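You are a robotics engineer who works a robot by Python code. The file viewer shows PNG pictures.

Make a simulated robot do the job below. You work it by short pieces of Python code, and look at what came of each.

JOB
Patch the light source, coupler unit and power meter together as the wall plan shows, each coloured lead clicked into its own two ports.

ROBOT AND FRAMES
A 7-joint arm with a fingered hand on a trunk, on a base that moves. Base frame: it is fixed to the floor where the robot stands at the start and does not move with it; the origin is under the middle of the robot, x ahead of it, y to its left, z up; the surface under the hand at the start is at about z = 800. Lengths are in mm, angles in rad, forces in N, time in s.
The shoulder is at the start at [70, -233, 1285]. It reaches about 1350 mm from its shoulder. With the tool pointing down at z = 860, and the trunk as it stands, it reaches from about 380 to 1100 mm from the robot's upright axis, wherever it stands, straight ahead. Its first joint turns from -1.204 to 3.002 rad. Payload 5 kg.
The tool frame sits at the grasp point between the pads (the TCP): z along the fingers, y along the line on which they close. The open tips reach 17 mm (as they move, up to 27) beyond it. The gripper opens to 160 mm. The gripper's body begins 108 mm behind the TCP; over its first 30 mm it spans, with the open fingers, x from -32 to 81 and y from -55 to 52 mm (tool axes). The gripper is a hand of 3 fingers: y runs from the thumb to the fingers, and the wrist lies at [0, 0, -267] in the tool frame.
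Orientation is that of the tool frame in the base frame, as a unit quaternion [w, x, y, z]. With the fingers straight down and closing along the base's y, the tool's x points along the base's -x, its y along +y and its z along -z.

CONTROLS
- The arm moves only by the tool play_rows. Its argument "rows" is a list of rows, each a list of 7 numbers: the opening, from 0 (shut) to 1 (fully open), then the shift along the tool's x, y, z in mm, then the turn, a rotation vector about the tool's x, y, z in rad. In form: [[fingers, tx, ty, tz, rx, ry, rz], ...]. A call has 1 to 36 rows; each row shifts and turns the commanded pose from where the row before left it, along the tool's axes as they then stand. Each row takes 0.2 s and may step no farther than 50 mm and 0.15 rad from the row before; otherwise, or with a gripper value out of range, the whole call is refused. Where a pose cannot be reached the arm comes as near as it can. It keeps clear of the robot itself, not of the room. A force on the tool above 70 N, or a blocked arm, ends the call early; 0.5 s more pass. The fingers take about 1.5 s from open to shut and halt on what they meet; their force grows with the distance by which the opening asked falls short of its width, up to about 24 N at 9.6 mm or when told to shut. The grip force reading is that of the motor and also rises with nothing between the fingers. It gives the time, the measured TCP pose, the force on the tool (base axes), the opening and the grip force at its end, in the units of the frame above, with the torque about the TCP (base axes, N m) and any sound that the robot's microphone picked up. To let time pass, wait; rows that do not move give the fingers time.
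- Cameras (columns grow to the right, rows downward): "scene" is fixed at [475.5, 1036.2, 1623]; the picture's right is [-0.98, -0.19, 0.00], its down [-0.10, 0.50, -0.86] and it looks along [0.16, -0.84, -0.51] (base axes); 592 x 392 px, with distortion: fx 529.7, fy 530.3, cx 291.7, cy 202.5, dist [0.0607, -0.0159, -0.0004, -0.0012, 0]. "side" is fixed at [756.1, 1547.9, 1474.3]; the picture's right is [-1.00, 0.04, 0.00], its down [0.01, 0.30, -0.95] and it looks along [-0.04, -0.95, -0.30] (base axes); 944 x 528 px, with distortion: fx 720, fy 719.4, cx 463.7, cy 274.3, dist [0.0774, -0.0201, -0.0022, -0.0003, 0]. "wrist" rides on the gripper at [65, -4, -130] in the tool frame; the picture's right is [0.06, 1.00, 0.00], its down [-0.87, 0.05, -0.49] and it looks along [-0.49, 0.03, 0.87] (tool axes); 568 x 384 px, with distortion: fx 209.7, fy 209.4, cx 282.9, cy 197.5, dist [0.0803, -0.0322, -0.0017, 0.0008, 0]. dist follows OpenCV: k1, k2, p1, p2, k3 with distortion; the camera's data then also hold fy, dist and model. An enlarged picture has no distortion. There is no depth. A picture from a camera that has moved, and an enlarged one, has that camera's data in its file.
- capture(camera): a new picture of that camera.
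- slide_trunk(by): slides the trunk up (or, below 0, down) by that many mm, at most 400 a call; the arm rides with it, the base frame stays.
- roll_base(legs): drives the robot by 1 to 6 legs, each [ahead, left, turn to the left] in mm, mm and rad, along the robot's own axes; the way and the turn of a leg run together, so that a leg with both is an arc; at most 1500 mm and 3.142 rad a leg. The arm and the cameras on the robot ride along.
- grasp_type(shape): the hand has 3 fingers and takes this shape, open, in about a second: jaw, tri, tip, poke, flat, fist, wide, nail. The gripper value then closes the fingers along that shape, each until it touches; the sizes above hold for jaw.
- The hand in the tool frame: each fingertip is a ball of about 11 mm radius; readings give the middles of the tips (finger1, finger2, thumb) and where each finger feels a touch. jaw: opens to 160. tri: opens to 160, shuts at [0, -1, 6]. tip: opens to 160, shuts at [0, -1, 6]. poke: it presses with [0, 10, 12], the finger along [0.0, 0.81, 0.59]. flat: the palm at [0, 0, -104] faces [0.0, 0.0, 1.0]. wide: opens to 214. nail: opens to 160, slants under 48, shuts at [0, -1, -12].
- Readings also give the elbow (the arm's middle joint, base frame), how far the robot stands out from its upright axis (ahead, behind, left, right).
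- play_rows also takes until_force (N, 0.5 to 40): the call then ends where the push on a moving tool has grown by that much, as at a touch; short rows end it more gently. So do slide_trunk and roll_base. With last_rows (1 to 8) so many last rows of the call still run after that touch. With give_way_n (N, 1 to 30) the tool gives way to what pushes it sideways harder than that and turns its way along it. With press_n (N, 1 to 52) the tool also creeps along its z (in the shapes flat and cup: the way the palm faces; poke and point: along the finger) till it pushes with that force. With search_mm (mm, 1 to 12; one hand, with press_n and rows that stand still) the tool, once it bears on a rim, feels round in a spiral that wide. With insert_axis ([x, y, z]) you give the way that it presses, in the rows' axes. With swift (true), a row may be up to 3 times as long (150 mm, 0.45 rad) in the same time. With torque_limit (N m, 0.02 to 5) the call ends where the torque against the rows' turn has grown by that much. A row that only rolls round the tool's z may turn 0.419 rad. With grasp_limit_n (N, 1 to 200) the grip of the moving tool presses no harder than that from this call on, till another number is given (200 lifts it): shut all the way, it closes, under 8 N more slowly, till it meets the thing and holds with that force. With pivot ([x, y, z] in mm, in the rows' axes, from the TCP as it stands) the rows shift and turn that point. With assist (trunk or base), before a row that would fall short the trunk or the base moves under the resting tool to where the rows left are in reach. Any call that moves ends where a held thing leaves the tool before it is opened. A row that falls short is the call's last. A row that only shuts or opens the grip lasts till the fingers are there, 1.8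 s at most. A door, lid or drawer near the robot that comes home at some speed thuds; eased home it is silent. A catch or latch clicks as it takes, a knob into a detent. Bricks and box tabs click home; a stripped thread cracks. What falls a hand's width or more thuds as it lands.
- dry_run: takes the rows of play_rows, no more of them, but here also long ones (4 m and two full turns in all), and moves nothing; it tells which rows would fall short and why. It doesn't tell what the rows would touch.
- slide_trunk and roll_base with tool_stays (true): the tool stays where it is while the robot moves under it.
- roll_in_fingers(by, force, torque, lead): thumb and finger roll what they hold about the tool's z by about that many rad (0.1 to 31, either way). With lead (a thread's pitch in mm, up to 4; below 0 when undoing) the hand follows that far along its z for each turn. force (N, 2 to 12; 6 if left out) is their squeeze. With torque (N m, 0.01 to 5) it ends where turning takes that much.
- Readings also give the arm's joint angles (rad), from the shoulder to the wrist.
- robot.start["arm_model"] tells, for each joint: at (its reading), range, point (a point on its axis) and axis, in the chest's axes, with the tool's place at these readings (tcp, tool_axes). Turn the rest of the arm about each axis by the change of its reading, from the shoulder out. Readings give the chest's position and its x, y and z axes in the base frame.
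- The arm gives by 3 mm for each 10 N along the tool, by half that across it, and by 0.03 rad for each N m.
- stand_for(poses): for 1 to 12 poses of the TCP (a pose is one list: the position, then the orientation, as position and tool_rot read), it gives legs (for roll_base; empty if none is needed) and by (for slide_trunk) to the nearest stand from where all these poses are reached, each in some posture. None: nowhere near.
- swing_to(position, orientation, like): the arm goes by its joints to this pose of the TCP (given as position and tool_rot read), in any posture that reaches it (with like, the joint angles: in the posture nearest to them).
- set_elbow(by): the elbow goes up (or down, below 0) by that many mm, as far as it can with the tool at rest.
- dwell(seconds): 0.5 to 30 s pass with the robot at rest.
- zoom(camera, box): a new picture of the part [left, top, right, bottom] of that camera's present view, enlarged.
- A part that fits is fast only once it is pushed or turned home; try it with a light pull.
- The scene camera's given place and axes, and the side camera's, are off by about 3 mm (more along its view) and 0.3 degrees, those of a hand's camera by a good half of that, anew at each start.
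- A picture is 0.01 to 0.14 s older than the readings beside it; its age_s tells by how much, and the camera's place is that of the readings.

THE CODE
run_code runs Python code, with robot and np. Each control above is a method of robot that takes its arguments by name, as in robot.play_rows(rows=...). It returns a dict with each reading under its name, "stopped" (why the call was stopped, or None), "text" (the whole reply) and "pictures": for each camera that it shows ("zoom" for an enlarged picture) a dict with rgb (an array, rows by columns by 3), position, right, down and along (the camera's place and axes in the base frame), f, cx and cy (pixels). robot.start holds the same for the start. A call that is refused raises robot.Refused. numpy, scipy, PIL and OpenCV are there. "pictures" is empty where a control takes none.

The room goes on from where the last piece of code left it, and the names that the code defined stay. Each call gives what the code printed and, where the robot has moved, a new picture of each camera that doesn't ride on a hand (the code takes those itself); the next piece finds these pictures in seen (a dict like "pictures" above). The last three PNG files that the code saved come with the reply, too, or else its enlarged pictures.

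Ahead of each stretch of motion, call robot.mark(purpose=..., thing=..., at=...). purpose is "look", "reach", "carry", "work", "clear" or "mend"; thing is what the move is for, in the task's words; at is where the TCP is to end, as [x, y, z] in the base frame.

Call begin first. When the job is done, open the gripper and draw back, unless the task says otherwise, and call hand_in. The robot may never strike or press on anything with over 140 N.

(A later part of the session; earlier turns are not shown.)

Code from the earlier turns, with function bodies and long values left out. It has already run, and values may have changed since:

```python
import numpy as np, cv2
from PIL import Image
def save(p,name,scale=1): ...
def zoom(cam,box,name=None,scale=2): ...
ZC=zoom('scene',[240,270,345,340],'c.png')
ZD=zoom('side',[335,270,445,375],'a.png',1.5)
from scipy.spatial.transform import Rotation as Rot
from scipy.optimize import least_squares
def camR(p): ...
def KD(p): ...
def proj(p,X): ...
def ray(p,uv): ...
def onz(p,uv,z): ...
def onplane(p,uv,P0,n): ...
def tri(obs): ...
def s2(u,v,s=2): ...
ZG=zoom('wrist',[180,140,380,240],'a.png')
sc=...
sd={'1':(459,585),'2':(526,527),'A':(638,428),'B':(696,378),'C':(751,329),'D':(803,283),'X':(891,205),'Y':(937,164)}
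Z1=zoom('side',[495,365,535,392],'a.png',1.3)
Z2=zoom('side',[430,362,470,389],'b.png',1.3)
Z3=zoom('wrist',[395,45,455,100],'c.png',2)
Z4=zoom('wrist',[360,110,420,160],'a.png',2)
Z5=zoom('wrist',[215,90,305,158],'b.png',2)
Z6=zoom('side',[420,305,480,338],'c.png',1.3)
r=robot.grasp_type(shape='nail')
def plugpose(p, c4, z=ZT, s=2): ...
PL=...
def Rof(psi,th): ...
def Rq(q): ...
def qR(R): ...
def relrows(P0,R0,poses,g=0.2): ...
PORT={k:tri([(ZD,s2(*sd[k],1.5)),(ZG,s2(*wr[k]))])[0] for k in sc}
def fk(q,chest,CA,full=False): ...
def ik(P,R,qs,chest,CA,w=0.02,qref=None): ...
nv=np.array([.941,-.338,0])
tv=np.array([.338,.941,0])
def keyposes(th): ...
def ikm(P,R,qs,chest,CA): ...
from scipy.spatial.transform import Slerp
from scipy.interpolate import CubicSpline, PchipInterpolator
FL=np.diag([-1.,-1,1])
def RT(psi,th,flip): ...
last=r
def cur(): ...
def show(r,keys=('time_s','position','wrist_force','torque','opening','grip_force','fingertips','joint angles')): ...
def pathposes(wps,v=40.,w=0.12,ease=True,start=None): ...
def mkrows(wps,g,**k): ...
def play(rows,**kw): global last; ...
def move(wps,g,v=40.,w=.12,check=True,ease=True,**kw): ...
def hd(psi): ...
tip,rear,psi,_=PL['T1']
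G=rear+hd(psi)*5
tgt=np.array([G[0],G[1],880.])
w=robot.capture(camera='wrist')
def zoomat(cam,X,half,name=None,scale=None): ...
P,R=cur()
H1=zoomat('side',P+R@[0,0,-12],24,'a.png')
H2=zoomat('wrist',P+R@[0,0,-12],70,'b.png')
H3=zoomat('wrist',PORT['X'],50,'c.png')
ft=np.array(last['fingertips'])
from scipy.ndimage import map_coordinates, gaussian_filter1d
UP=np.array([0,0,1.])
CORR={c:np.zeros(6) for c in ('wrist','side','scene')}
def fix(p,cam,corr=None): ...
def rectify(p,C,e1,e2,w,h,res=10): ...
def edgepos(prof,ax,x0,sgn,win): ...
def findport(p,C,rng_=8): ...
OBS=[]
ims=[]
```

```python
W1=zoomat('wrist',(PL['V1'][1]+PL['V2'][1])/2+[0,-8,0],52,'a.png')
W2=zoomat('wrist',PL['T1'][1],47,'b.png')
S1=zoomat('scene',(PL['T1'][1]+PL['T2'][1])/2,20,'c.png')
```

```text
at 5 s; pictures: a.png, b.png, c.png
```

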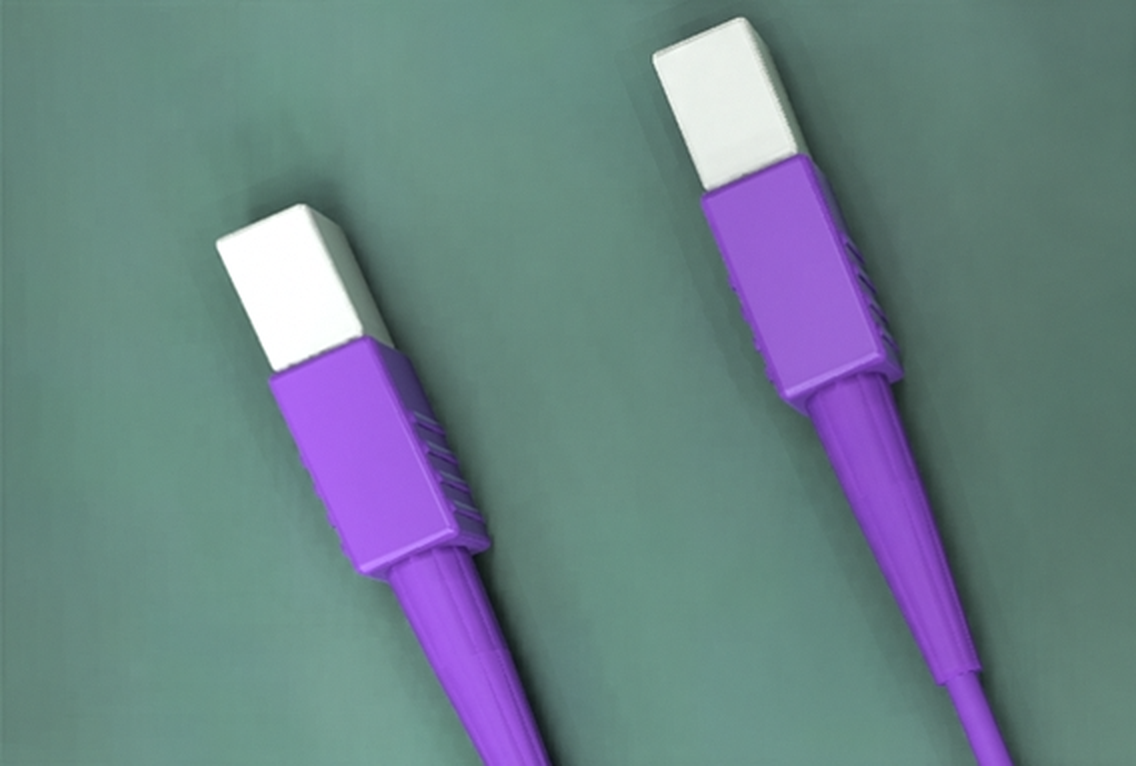

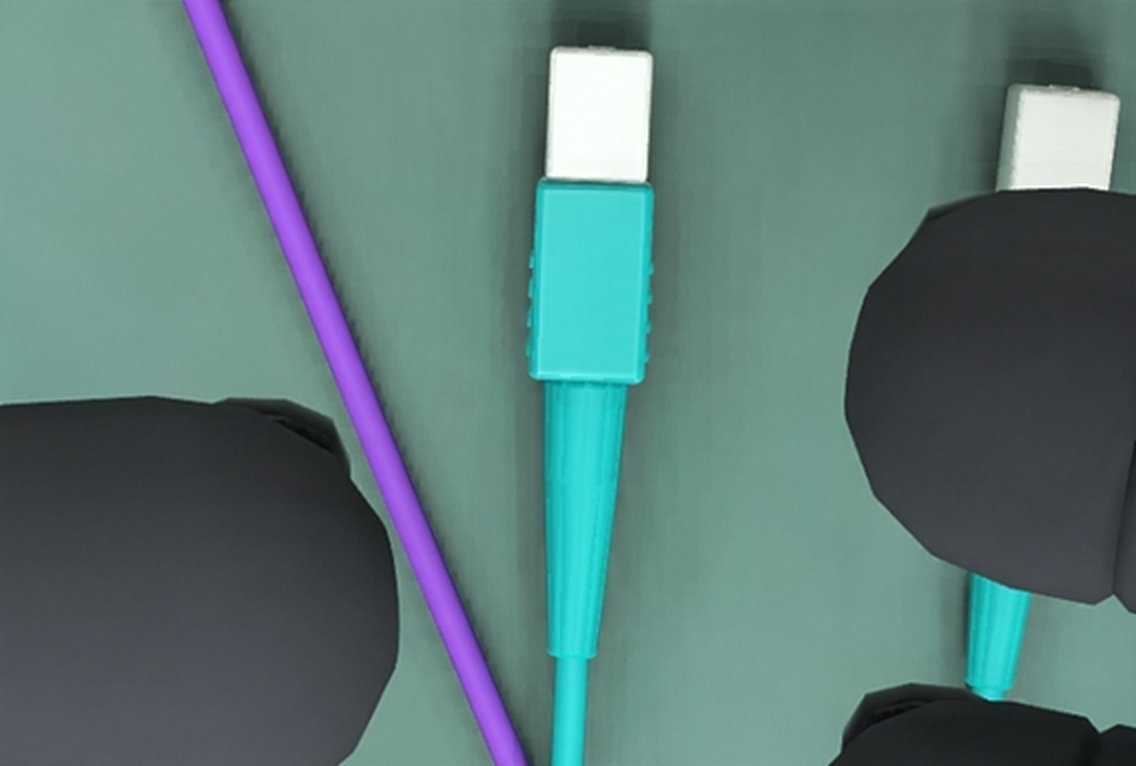

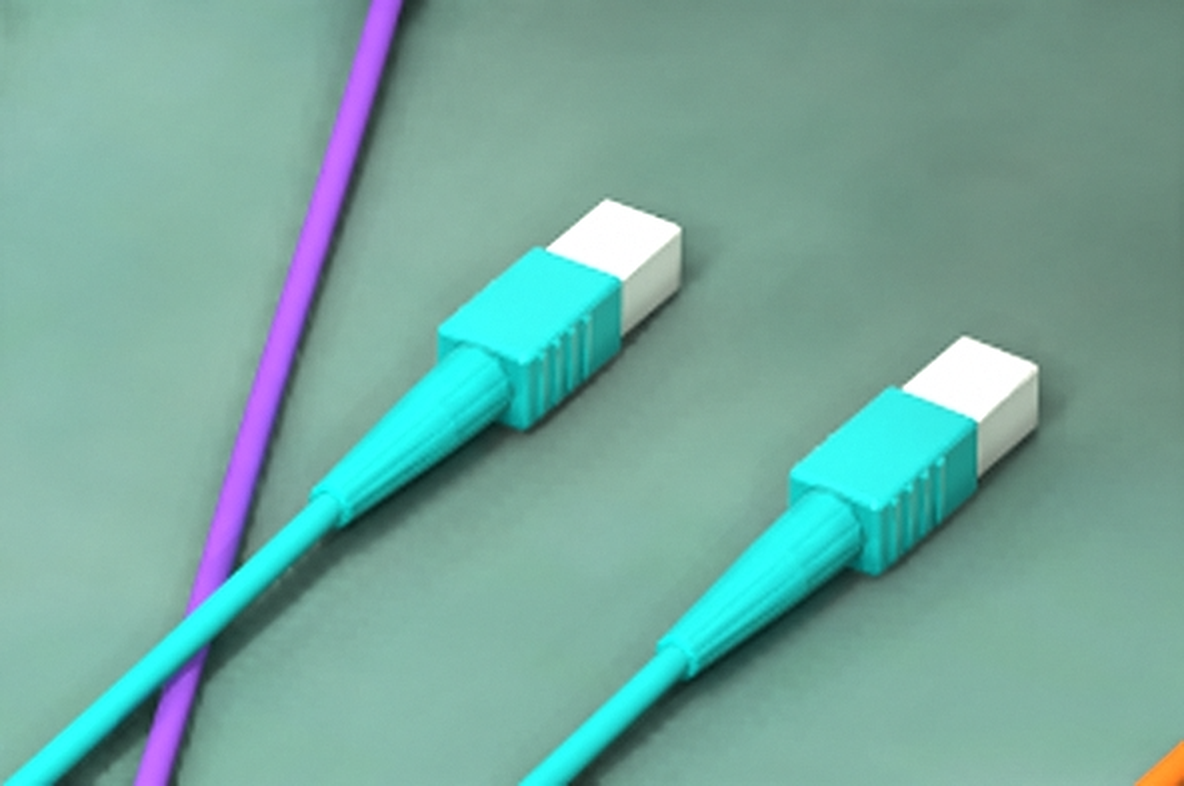

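```python
OBS=[o for o in OBS if not (o[0]=='wrist' and o[2]=='PD' and o[1] is not ZG)]
def add(cam,p,s,d):
    for k,uv in d.items(): OBS.append((cam,p,k,np.array(s2(*uv,s))))
# names: L = plug's left corner (seen from above, looking along the nose), n nose tip, r body rear
add('side',Z1,1.3,{'Y1nR':(237,377),'Y1nL':(317,381),'Y1rR':(281,264),'Y1rL':(369,269),'Y2nR':(612,419),'Y2nL':(692,423),'Y2rR':(651,303),'Y2rL':(740,308)})
add('wrist',Z3,2,{'Y1nR':(597,603),'Y1nL':(633,541),'Y1rR':(440,535),'Y1rL':(479,463),'Y2nR':(783,303),'Y2nL':(823,235),'Y2rR':(621,230),'Y2rL':(666,149)})
add('scene',ZC,2,{'Y1nR':(684,570),'Y1nL':(723,579),'Y2nR':(869,638),'Y2nL':(909,647),'O1nR':(99,386),'O1nL':(132,398),'O2nR':(249,468),'O2nL':(284,480)})
add('side',Z2,1.3,{'O1nR':(331,342),'O1nL':(402,353),'O2nR':(671,406),'O2nL':(744,419),'O1rR':(438,232),'O1rL':(516,243),'O2rR':(774,296),'O2rL':(854,307)})
add('wrist',Z4,2,{'O1nR':(587,606),'O1nL':(625,561),'O1rR':(451,522),'O1rL':(495,467),'O2nR':(779,378),'O2nL':(819,329),'O2rR':(640,289),'O2rL':(686,229)})
add('wrist',Z5,2,{'T1nL':(619,322),'T1nR':(638,281),'T1rL':(748,390),'T1rR':(768,343),'T2nL':(709,122),'T2nR':(729,80),'T2rL':(840,200),'T2rR':(862,152),'V1nL':(182,666),'V1nR':(180,625),'V1rL':(318,675),'V1rR':(318,627),'V2nL':(164,468),'V2nR':(162,424),'V2rL':(304,477),'V2rR':(304,426)})
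add('side',Z6,1.3,{'V1nL':(144,151),'V1nR':(207,150),'V1rL':(142,223),'V1rR':(219,221),'V2nL':(447,144),'V2nR':(511,142),'V2rL':(448,215),'V2rR':(526,213),'T1nL':(720,389),'T1nR':(780,396),'T1rL':(640,455),'T1rR':(712,464),'T2nL':(1013,429),'T2nR':(1074,436),'T2rL':(930,499),'T2rR':(1003,508)})
add('wrist',W1,2,{'V1nL':(215,243),'V1nR':(303,203),'V1rL':(360,572),'V1rR':(458,532),'V2nL':(652,57),'V2nR':(742,16),'V2rL':(785,399),'V2rR':(884,356)})
add('wrist',W2,2,{'T1nL':(551,48),'T1nR':(653,52),'T1rL':(530,379),'T1rR':(642,384),'T2nL':(1018,87),'T2nR':(1120,93)})
add('scene',S1,2,{'T1nL':(607,198),'T1nR':(682,227),'T1rL':(439,330),'T1rR':(527,364),'T2nL':(964,335),'T2nR':(1038,366),'T2rL':(791,472),'T2rR':(877,510)})
def BA(OBS,verbose=True):
    ids=sorted({o[2] for o in OBS if not o[2].startswith('P') and sum(1 for q in OBS if q[2]==o[2])>1}); cams=['wrist','side','scene']
    X0=[tri([(fix(p,c),uv) for c,p,k,uv in OBS if k==i])[0] for i in ids]
    pk='12ABCDXY'
    x0=np.r_[np.concatenate([CORR[c] for c in cams]),np.ravel(X0),np.ravel([PORT[k] for k in pk])]
    pre=[]
    for c,p,k,uv in OBS:
        if k.startswith('P'): j=len(ids)+pk.index(k[1])
        elif k in ids: j=ids.index(k)
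        else: continue
        K,d=KD(p); n=cv2.undistortPoints(np.array(uv,float).reshape(-1,1,2),K,d).reshape(2)
        pre.append((cams.index(c),camR(p),np.array(p['position']),j,n))
    ci=np.array([q[0] for q in pre]);Rs=np.array([q[1] for q in pre]);Os=np.array([q[2] for q in pre]);js=np.array([q[3] for q in pre]);ns=np.array([q[4] for q in pre])
    def f(x):
        C=x[:18].reshape(3,6); X=x[18:].reshape(-1,3); dR=Rot.from_rotvec(C[:,3:]).as_matrix()
        Xc=np.einsum('nij,nj->ni',Rs,X[js]-Os)-C[ci,:3]; Xc=np.einsum('nij,nj->ni',dR[ci],Xc)
        e=(Xc[:,:2]-ns*Xc[:,2:])/0.3
        pr=np.r_[C[0,:3]/1.2,C[0,3:]/.003,C[1,:3]/3,C[1,3:]/.005,C[2,:3]/3,C[2,3:]/.005]
        Pp=X[len(ids):]; lev=(Pp[:,2]-Pp[:,2].mean())/.1
        return np.r_[e.ravel(),pr,lev]
    s=least_squares(f,x0,loss='soft_l1',x_scale=np.r_[np.tile([1,1,1,.002,.002,.002],3),np.ones(len(x0)-18)])
    C=s.x[:18].reshape(3,6); X=s.x[18:].reshape(-1,3)
    for i,c in enumerate(cams): CORR[c]=C[i]; print(c,C[i,:3],np.degrees(C[i,3:]))
    e=np.linalg.norm(s.fun[:2*len(pre)].reshape(-1,2)*.3,axis=1); print('rms',np.sqrt((e**2).mean()),e.max())
    for i,k in enumerate(pk): PORT[k]=X[len(ids)+i]
    return dict(zip(ids,X))
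FT=BA(OBS)
for k in PORT: print(k,PORT[k])
for k in ['Y1','Y2','O1','O2','T1','T2','V1','V2']:
    tip=(FT[k+'nL']+FT[k+'nR'])/2; rear=(FT[k+'rL']+FT[k+'rR'])/2; d=tip-rear
    PL[k]=(tip,rear,np.degrees(np.arctan2(d[1],d[0])),np.linalg.norm(d)); print(k,*PL[k],np.linalg.norm(FT[k+'nL']-FT[k+'nR']).round(2),np.linalg.norm(FT[k+'rL']-FT[k+'rR']).round(2))
P,R=cur()
for name,p,cam,uv,s,x in [('thumb dist',H1,'side',(175,313),1.25,-10.5),('f2 dist',H1,'side',(826,460),1.25,-25.5),('f2 mid',H1,'side',(960,242),1.25,-26.5),('thumb dist',w['pictures']['wrist'],'wrist',(403,363),2,10.5),('f1 dist',w['pictures']['wrist'],'wrist',(736,334),2,25.5),('thumb mid',w['pictures']['wrist'],'wrist',(232,422),2,13),('f1 mid',w['pictures']['wrist'],'wrist',(910,402),2,26.5),
   ('thumb nail in',H1,'side',(463,398),1.25,6),('thumb nail near',H1,'side',(436,432),1.25,-6),('thumb nail out',H1,'side',(371,422),1.25,-6),('f2 nail in',H1,'side',(624,524),1.25,-21),('thumb ball',H1,'side',(398,327),1.25,0),('f2 ball',H1,'side',(670,440),1.25,-15)]:
    X=onplane(fix(p,cam),s2(*uv,s),P+R[:,0]*x,R[:,0]); print(name,cam,R.T@(X-P))
```

```text
wrist [ 0.25 -0.94  0.18] [-0.1   0.11  0.15]
side [ 0.91 -0.65 -0.37] [-0.08 -0.13 -0.  ]
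scene [-2.82 -0.7  -2.39] [-0.13  0.06  0.14]
rms 0.17608473647088527 0.44982587273407254
1 [922.46  89.7  846.36]
2 [906.76  46.46 846.36]
A [878.4  -31.56 846.36]
B [862.68 -74.84 846.35]
C [ 846.93 -118.17  846.35]
D [ 831.22 -161.45  846.35]
X [ 802.87 -239.51  846.35]
Y [ 787.07 -283.07  846.34]
Y1 [620.89 179.88 806.68] [613.24 153.78 807.16] 73.6529382566957 27.198653839380444 8.36 9.5
Y2 [582.61 191.41 806.71] [574.92 165.33 807.32] 73.55766662121388 27.196229435606675 8.35 9.7
O1 [747.24 150.9  806.18] [735.03 126.22 806.99] 63.67785996560722 27.55254861700612 8.24 9.47
O2 [711.42 168.65 806.36] [699.27 143.87 807.03] 63.88412224567565 27.596799106429607 8.25 9.47
T1 [ 695.57 -146.44  806.02] [ 705.8  -120.72  807.21] -111.6867661574676 27.70615419090128 8.41 9.61
T2 [ 659.32 -130.49  806.25] [ 670.39 -104.99  806.98] -113.45976991097439 27.808383789059675 8.29 9.39
V1 [ 768.55 -236.77  805.93] [ 767.76 -208.9   806.42] -88.37197527167676 27.878829057998466 8.37 9.9
V2 [ 728.41 -237.74  805.98] [ 727.71 -209.99  806.45] -88.55214879482169 27.756676192399567 8.41 9.85
thumb dist side [-10.5  -46.95 -17.99]
f2 dist side [-25.5   46.77 -18.51]
f2 mid side [-26.5   67.68 -54.49]
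thumb dist wrist [ 10.5  -48.11 -15.34]
f1 dist wrist [ 25.5   48.08 -14.67]
thumb mid wrist [ 13.   -69.6  -53.48]
f1 mid wrist [ 26.5   69.36 -52.94]
thumb nail in side [  6.   -15.51   1.45]
thumb nail near side [ -6.   -14.5   -1.28]
thumb nail out side [ -6.   -23.41  -1.57]
f2 nail in side [-21.    16.62  -1.49]
thumb ball side [  0.   -20.8  -12.67]
f2 ball side [-15.    21.57 -11.06]
at 5 s; pictures: none, as the robot has not moved
```

```python
ZTAB=798.6
PSI_N=-19.96; nv=hd(PSI_N); tv=np.cross(UP,nv)
def grasp_pose(rear,psi,flip=True,sT=24.5,yaw=4,roll=0,ylat=-1.5):
    sg=1 if flip else -1            # thumb on the left when flipped
    Rg=Rot.from_rotvec(hd(psi)*np.radians(roll*sg)).as_matrix()@RT(psi-sg*yaw,0,flip)
    A=rear+hd(psi)*(16.7-sT); A=np.array([A[0],A[1],ZTAB])
    Pg=A-Rg[:,1]*ylat; Pg[2]=ZTAB
    return Pg,Rg
tip,rear,psi,_=PL['T2']
Pg,Rg=grasp_pose(rear,psi,True,roll=1.5)
robot.mark(purpose='reach',thing='teal lead plug',at=list(map(float,Pg)))
move([(Pg+[0,0,35],Rg),(Pg+[0,0,13],Rg)],14/160,v=25)
def wz(name='a.png',half=60,off=(0,0,-4)):
    P,R=cur(); return fix(zoomat('wrist',P+R@np.array(off,float),half,name),'wrist')
Wa=wz('a.png',70); P,R=cur()
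Sa=fix(zoomat('side',P,28,'b.png'),'side')
print(proj(Wa,[tip,rear])*2)
```

```text
stopped: None | time_s: 6.3 | position: [671.1, -98.5, 812.1] | wrist_force: [-0.1, -1.1, -0.4] | torque: [-0.02, -0.01, 0.03] | opening: 13.8 | grip_force: 0.1 | fingertips: [[14.9, 18.0, -10.1], [-14.9, 17.3, -11.6], [-0.1, -18.6, -13.0]] | joint angles: [1.834, 0.438, -2.192, 1.979, -1.03, 0.007, 0.377]
   > joints allow a turn about the tool's z of: [2.618, -3.491]
   err [-1.06 -1.35  0.5 ] [-0.11  0.55  0.29] rows 6
[[544.08 -46.31]
 [548.05 282.62]]
at 6 s; pictures: scene, side, a.png, b.png
```

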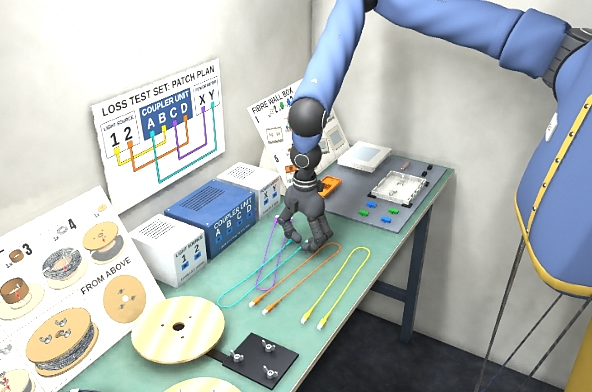

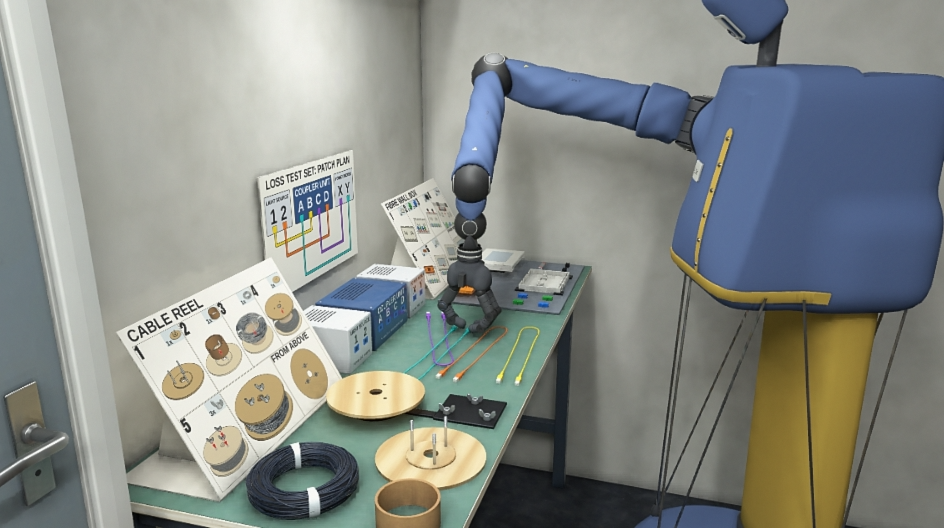

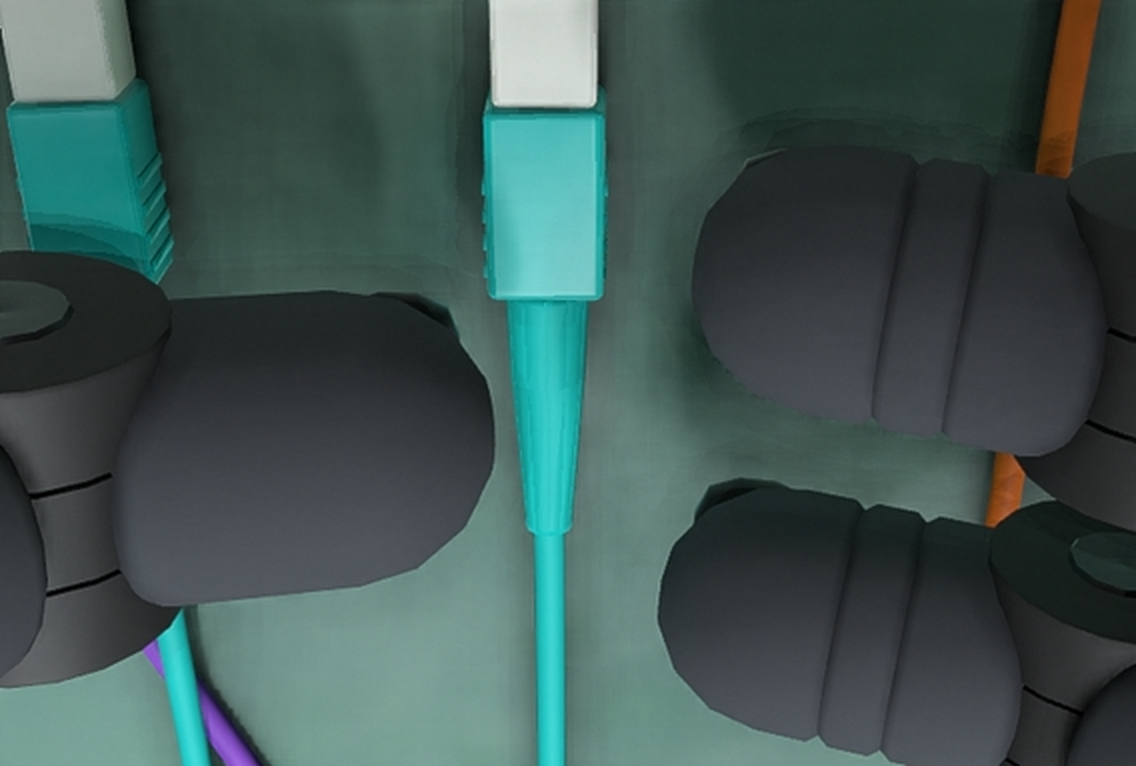

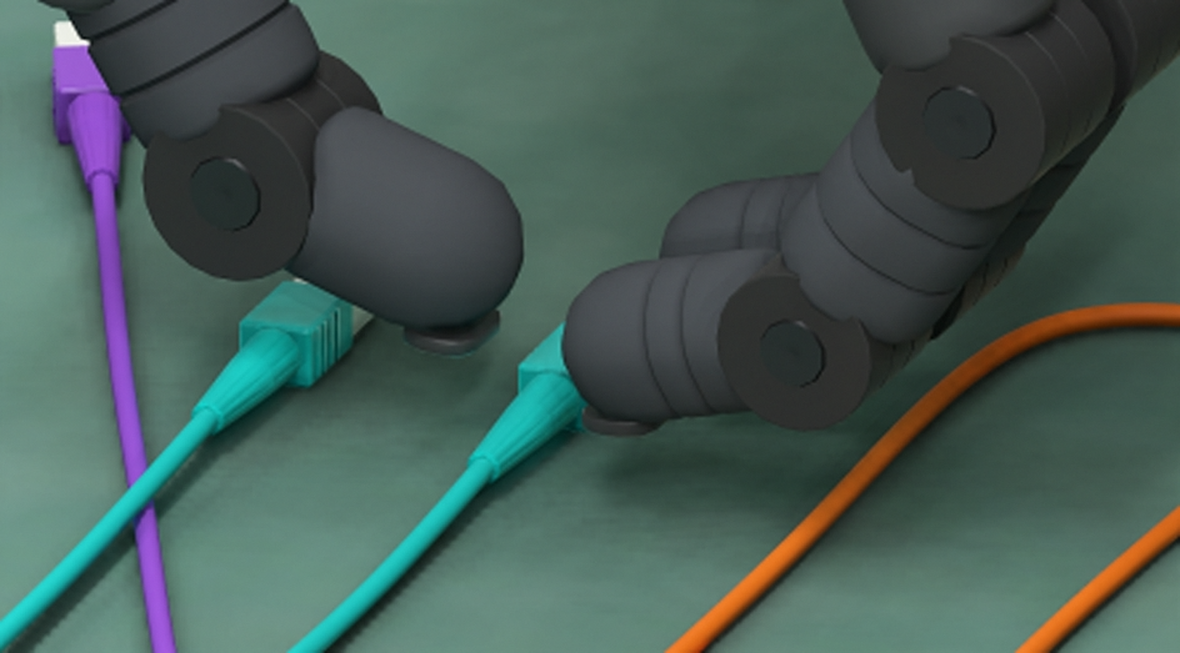

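```python
def bodypose(p,fl,fr,rl,rr,z=None,s=2):
    z=ZTAB+8.4 if z is None else z
    X=[onz(p,s2(*c,s),z) for c in (fl,fr,rl,rr)]
    f=(X[0]+X[1])/2; r_=(X[2]+X[3])/2; d=f-r_; psi=np.degrees(np.arctan2(d[1],d[0]))
    print('front',f,'rear',r_,'psi %.1f len %.2f w %.2f %.2f'%(psi,np.linalg.norm(d),np.linalg.norm(X[0]-X[1]),np.linalg.norm(X[2]-X[3])))
    return (f+r_)/2-hd(psi)*8.35,psi
rear2,psi2=bodypose(Wa,(485,112),(605,110),(487,299),(603,300)); print(rear2,rear)
print('boot end',onz(Wa,s2(550,532),ZTAB+5.5),np.linalg.norm((onz(Wa,s2(550,532),ZTAB+5.5)-rear2)[:2]))
Pg,Rg=grasp_pose(rear2,psi,True,roll=1.0)
move([(Pg+[0,0,3],Rg)],14/160,v=5)
play([[14/160,0,0,0,0,0,0]]*3,press_n=3)
Wa=wz('a.png',70); P,R=cur()
Sa=fix(zoomat('side',P,24,'b.png'),'side')
```

```text
front [ 664.39 -119.09  807.  ] rear [ 671.3  -103.71  807.  ] psi -114.2 len 16.86 w 9.83 10.06
[ 671.27 -103.78  807.  ] [ 670.39 -104.99  806.98]
boot end [681.46 -80.28 804.1 ] 25.62219438958181
stopped: None | time_s: 7.8 | position: [673.6, -94.7, 800.2] | wrist_force: [0.1, -0.4, 0.1] | torque: [0.03, 0.0, 0.03] | opening: 13.8 | grip_force: 0.1 | fingertips: [[14.9, 18.0, -10.1], [-14.9, 17.3, -11.6], [-0.1, -18.6, -13.0]] | joint angles: [1.817, 0.433, -2.194, 1.967, -1.021, -0.012, 0.379]
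   > joints allow a turn about the tool's z of: [2.618, -3.491]
   err [ 0.56  1.24 -1.4 ] [-0.2  -0.52 -0.12] rows 5
stopped: None | time_s: 8.6 | position: [673.6, -96.1, 798.2] | wrist_force: [-1.0, -0.2, 2.5] | torque: [-0.08, -0.04, 0.02] | opening: 13.8 | grip_force: 0.1 | fingertips: [[14.9, 18.0, -10.1], [-14.9, 17.3, -11.6], [0.0, -17.9, -12.5]] | joint angles: [1.815, 0.431, -2.196, 1.965, -1.021, -0.016, 0.379]
   > mean force: [0.3, 0.13, 1.51]
   > touch: [[15.2, 17.9, -0.4], [-14.4, 18.4, -0.8], [1.8, -37.9, -7.4]]
   > joints allow a turn about the tool's z of: [2.618, -3.491]
at 9 s; pictures: scene, side, a.png, b.png
```

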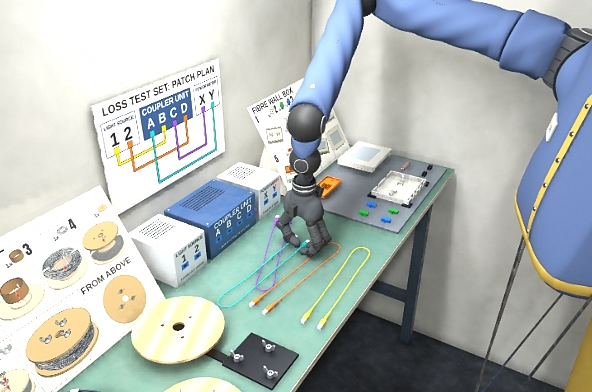

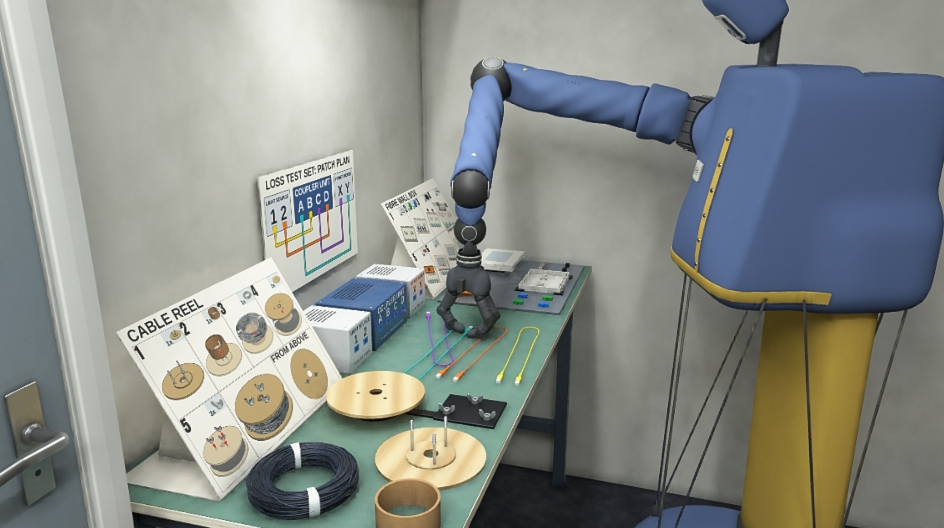

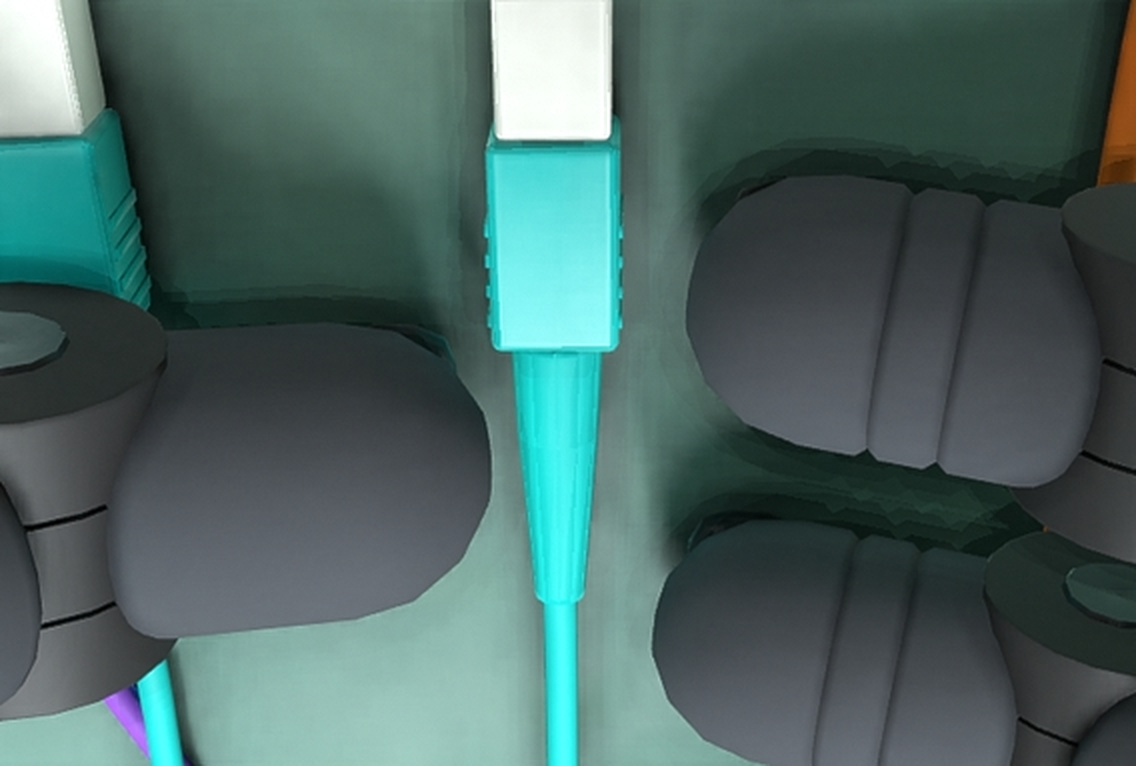

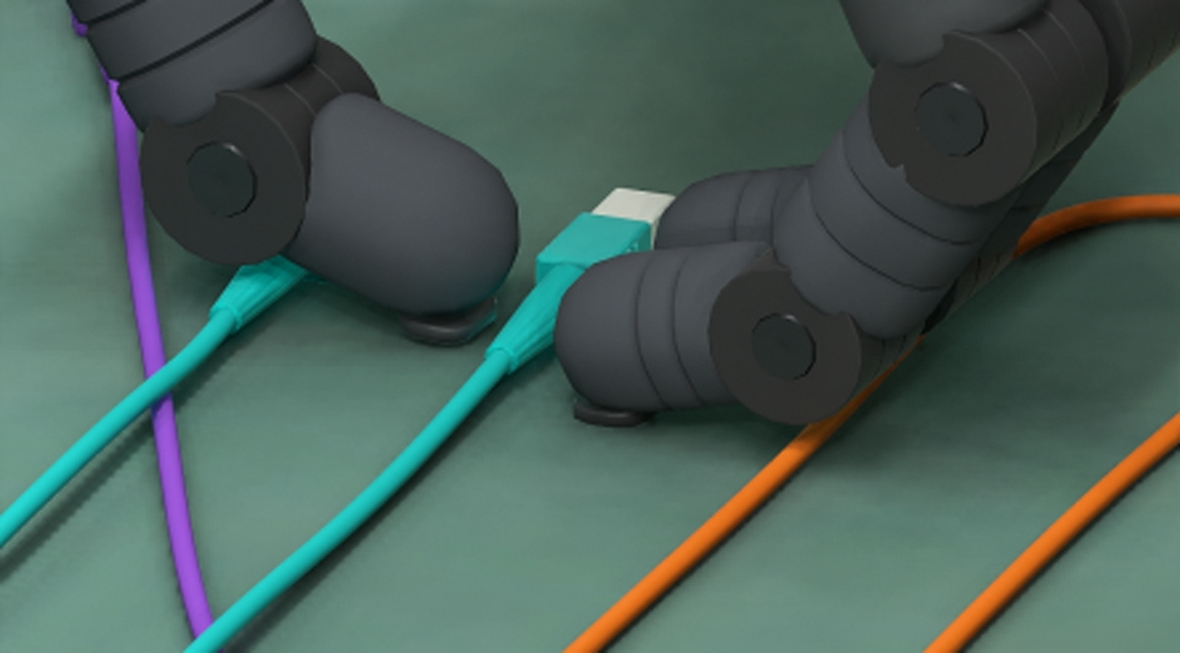

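```python
play([[0,0,0,0,0,0,0]]*3,press_n=3,grasp_limit_n=5)
Wa=wz('a.png',70); P,R=cur()
Sa=fix(zoomat('side',P,24,'b.png'),'side')
```

```text
stopped: None | time_s: 10.1 | position: [674.3, -95.3, 799.7] | wrist_force: [0.4, 0.7, 1.7] | torque: [-0.02, 0.0, 0.0] | opening: 0.6 | grip_force: 5.1 | fingertips: [[15.4, 9.6, -13.2], [-15.0, 8.3, -12.3], [0.3, -12.9, -12.6]] | joint angles: [1.815, 0.433, -2.196, 1.965, -1.021, -0.016, 0.377]
   > mean force: [0.54, 0.57, 2.5]
   > touch: [[13.7, 1.7, -9.7], [-15.4, 1.0, -3.8], [4.2, -5.1, -5.7]]
   > joints allow a turn about the tool's z of: [2.618, -3.491]
at 10 s; pictures: scene, side, a.png, b.png
```

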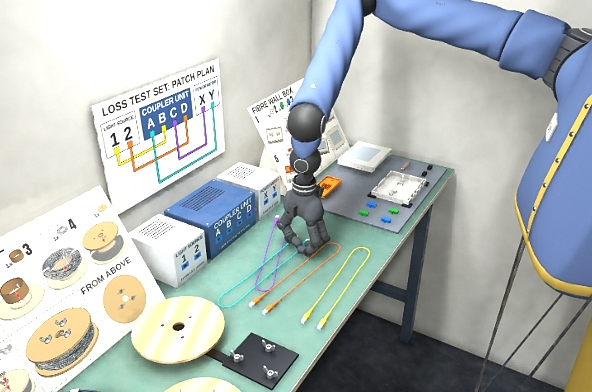

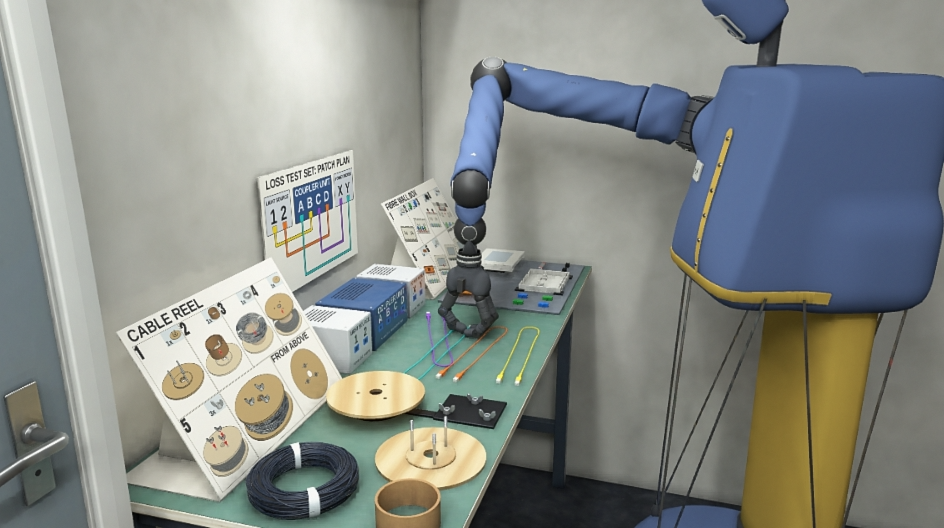

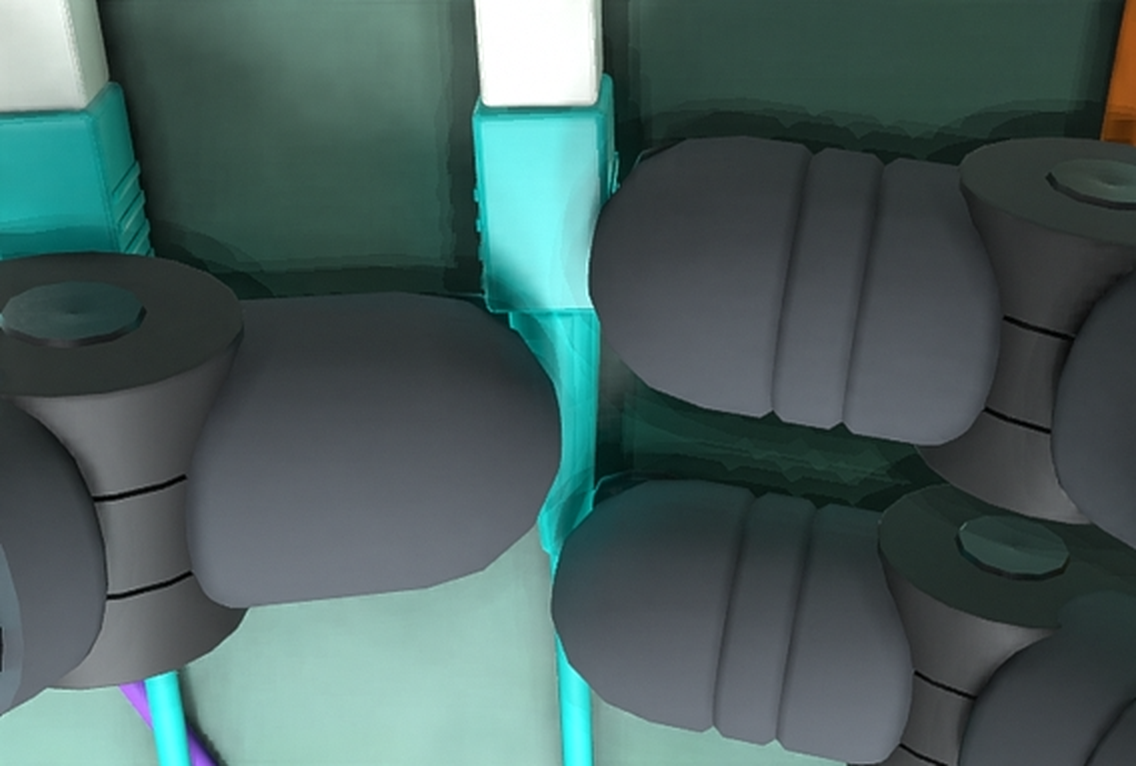

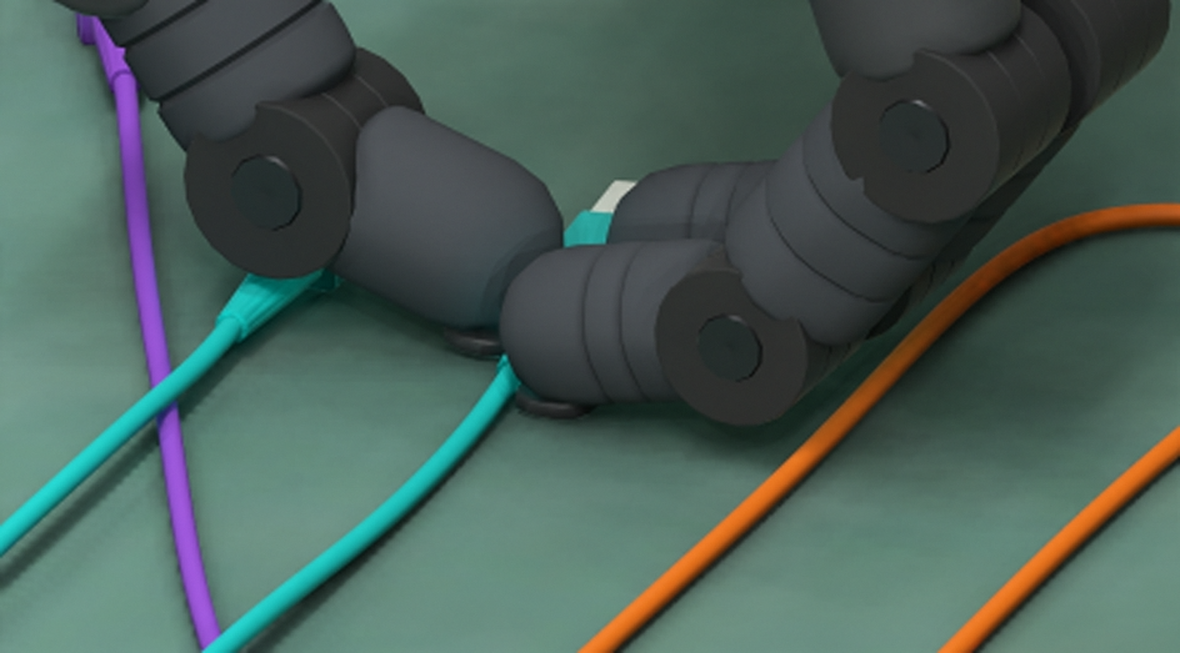

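```python
robot.mark(purpose='carry',thing='teal lead plug',at=list(map(float,PORT['A']-nv*48-UP*5)))
play([[0,0,0,-4,0,0,0]]+[[0,0,0,-8,0,0,0]]*4)
Wa=wz('a.png',55,(15,0,-6)); P,R=cur()
Sa=fix(zoomat('side',P,24,'b.png'),'side')
Ca=fix(zoomat('scene',P,22,'c.png'),'scene')
```

```text
stopped: None | time_s: 11.5 | position: [673.7, -95.2, 835.3] | wrist_force: [-0.1, 0.0, 0.5] | torque: [0.02, 0.02, -0.02] | opening: 0.5 | grip_force: 5.3 | fingertips: [[15.4, 9.6, -13.2], [-15.0, 8.3, -12.3], [0.3, -12.9, -12.6]] | joint angles: [1.857, 0.449, -2.166, 1.991, -1.054, 0.023, 0.391]
   > touch: [[12.9, 1.4, -7.7], [-14.3, 2.0, -3.3], [4.3, -4.1, -4.9]]
   > joints allow a turn about the tool's z of: [2.618, -3.491]
at 12 s; pictures: scene, side, a.png, b.png, c.png
```

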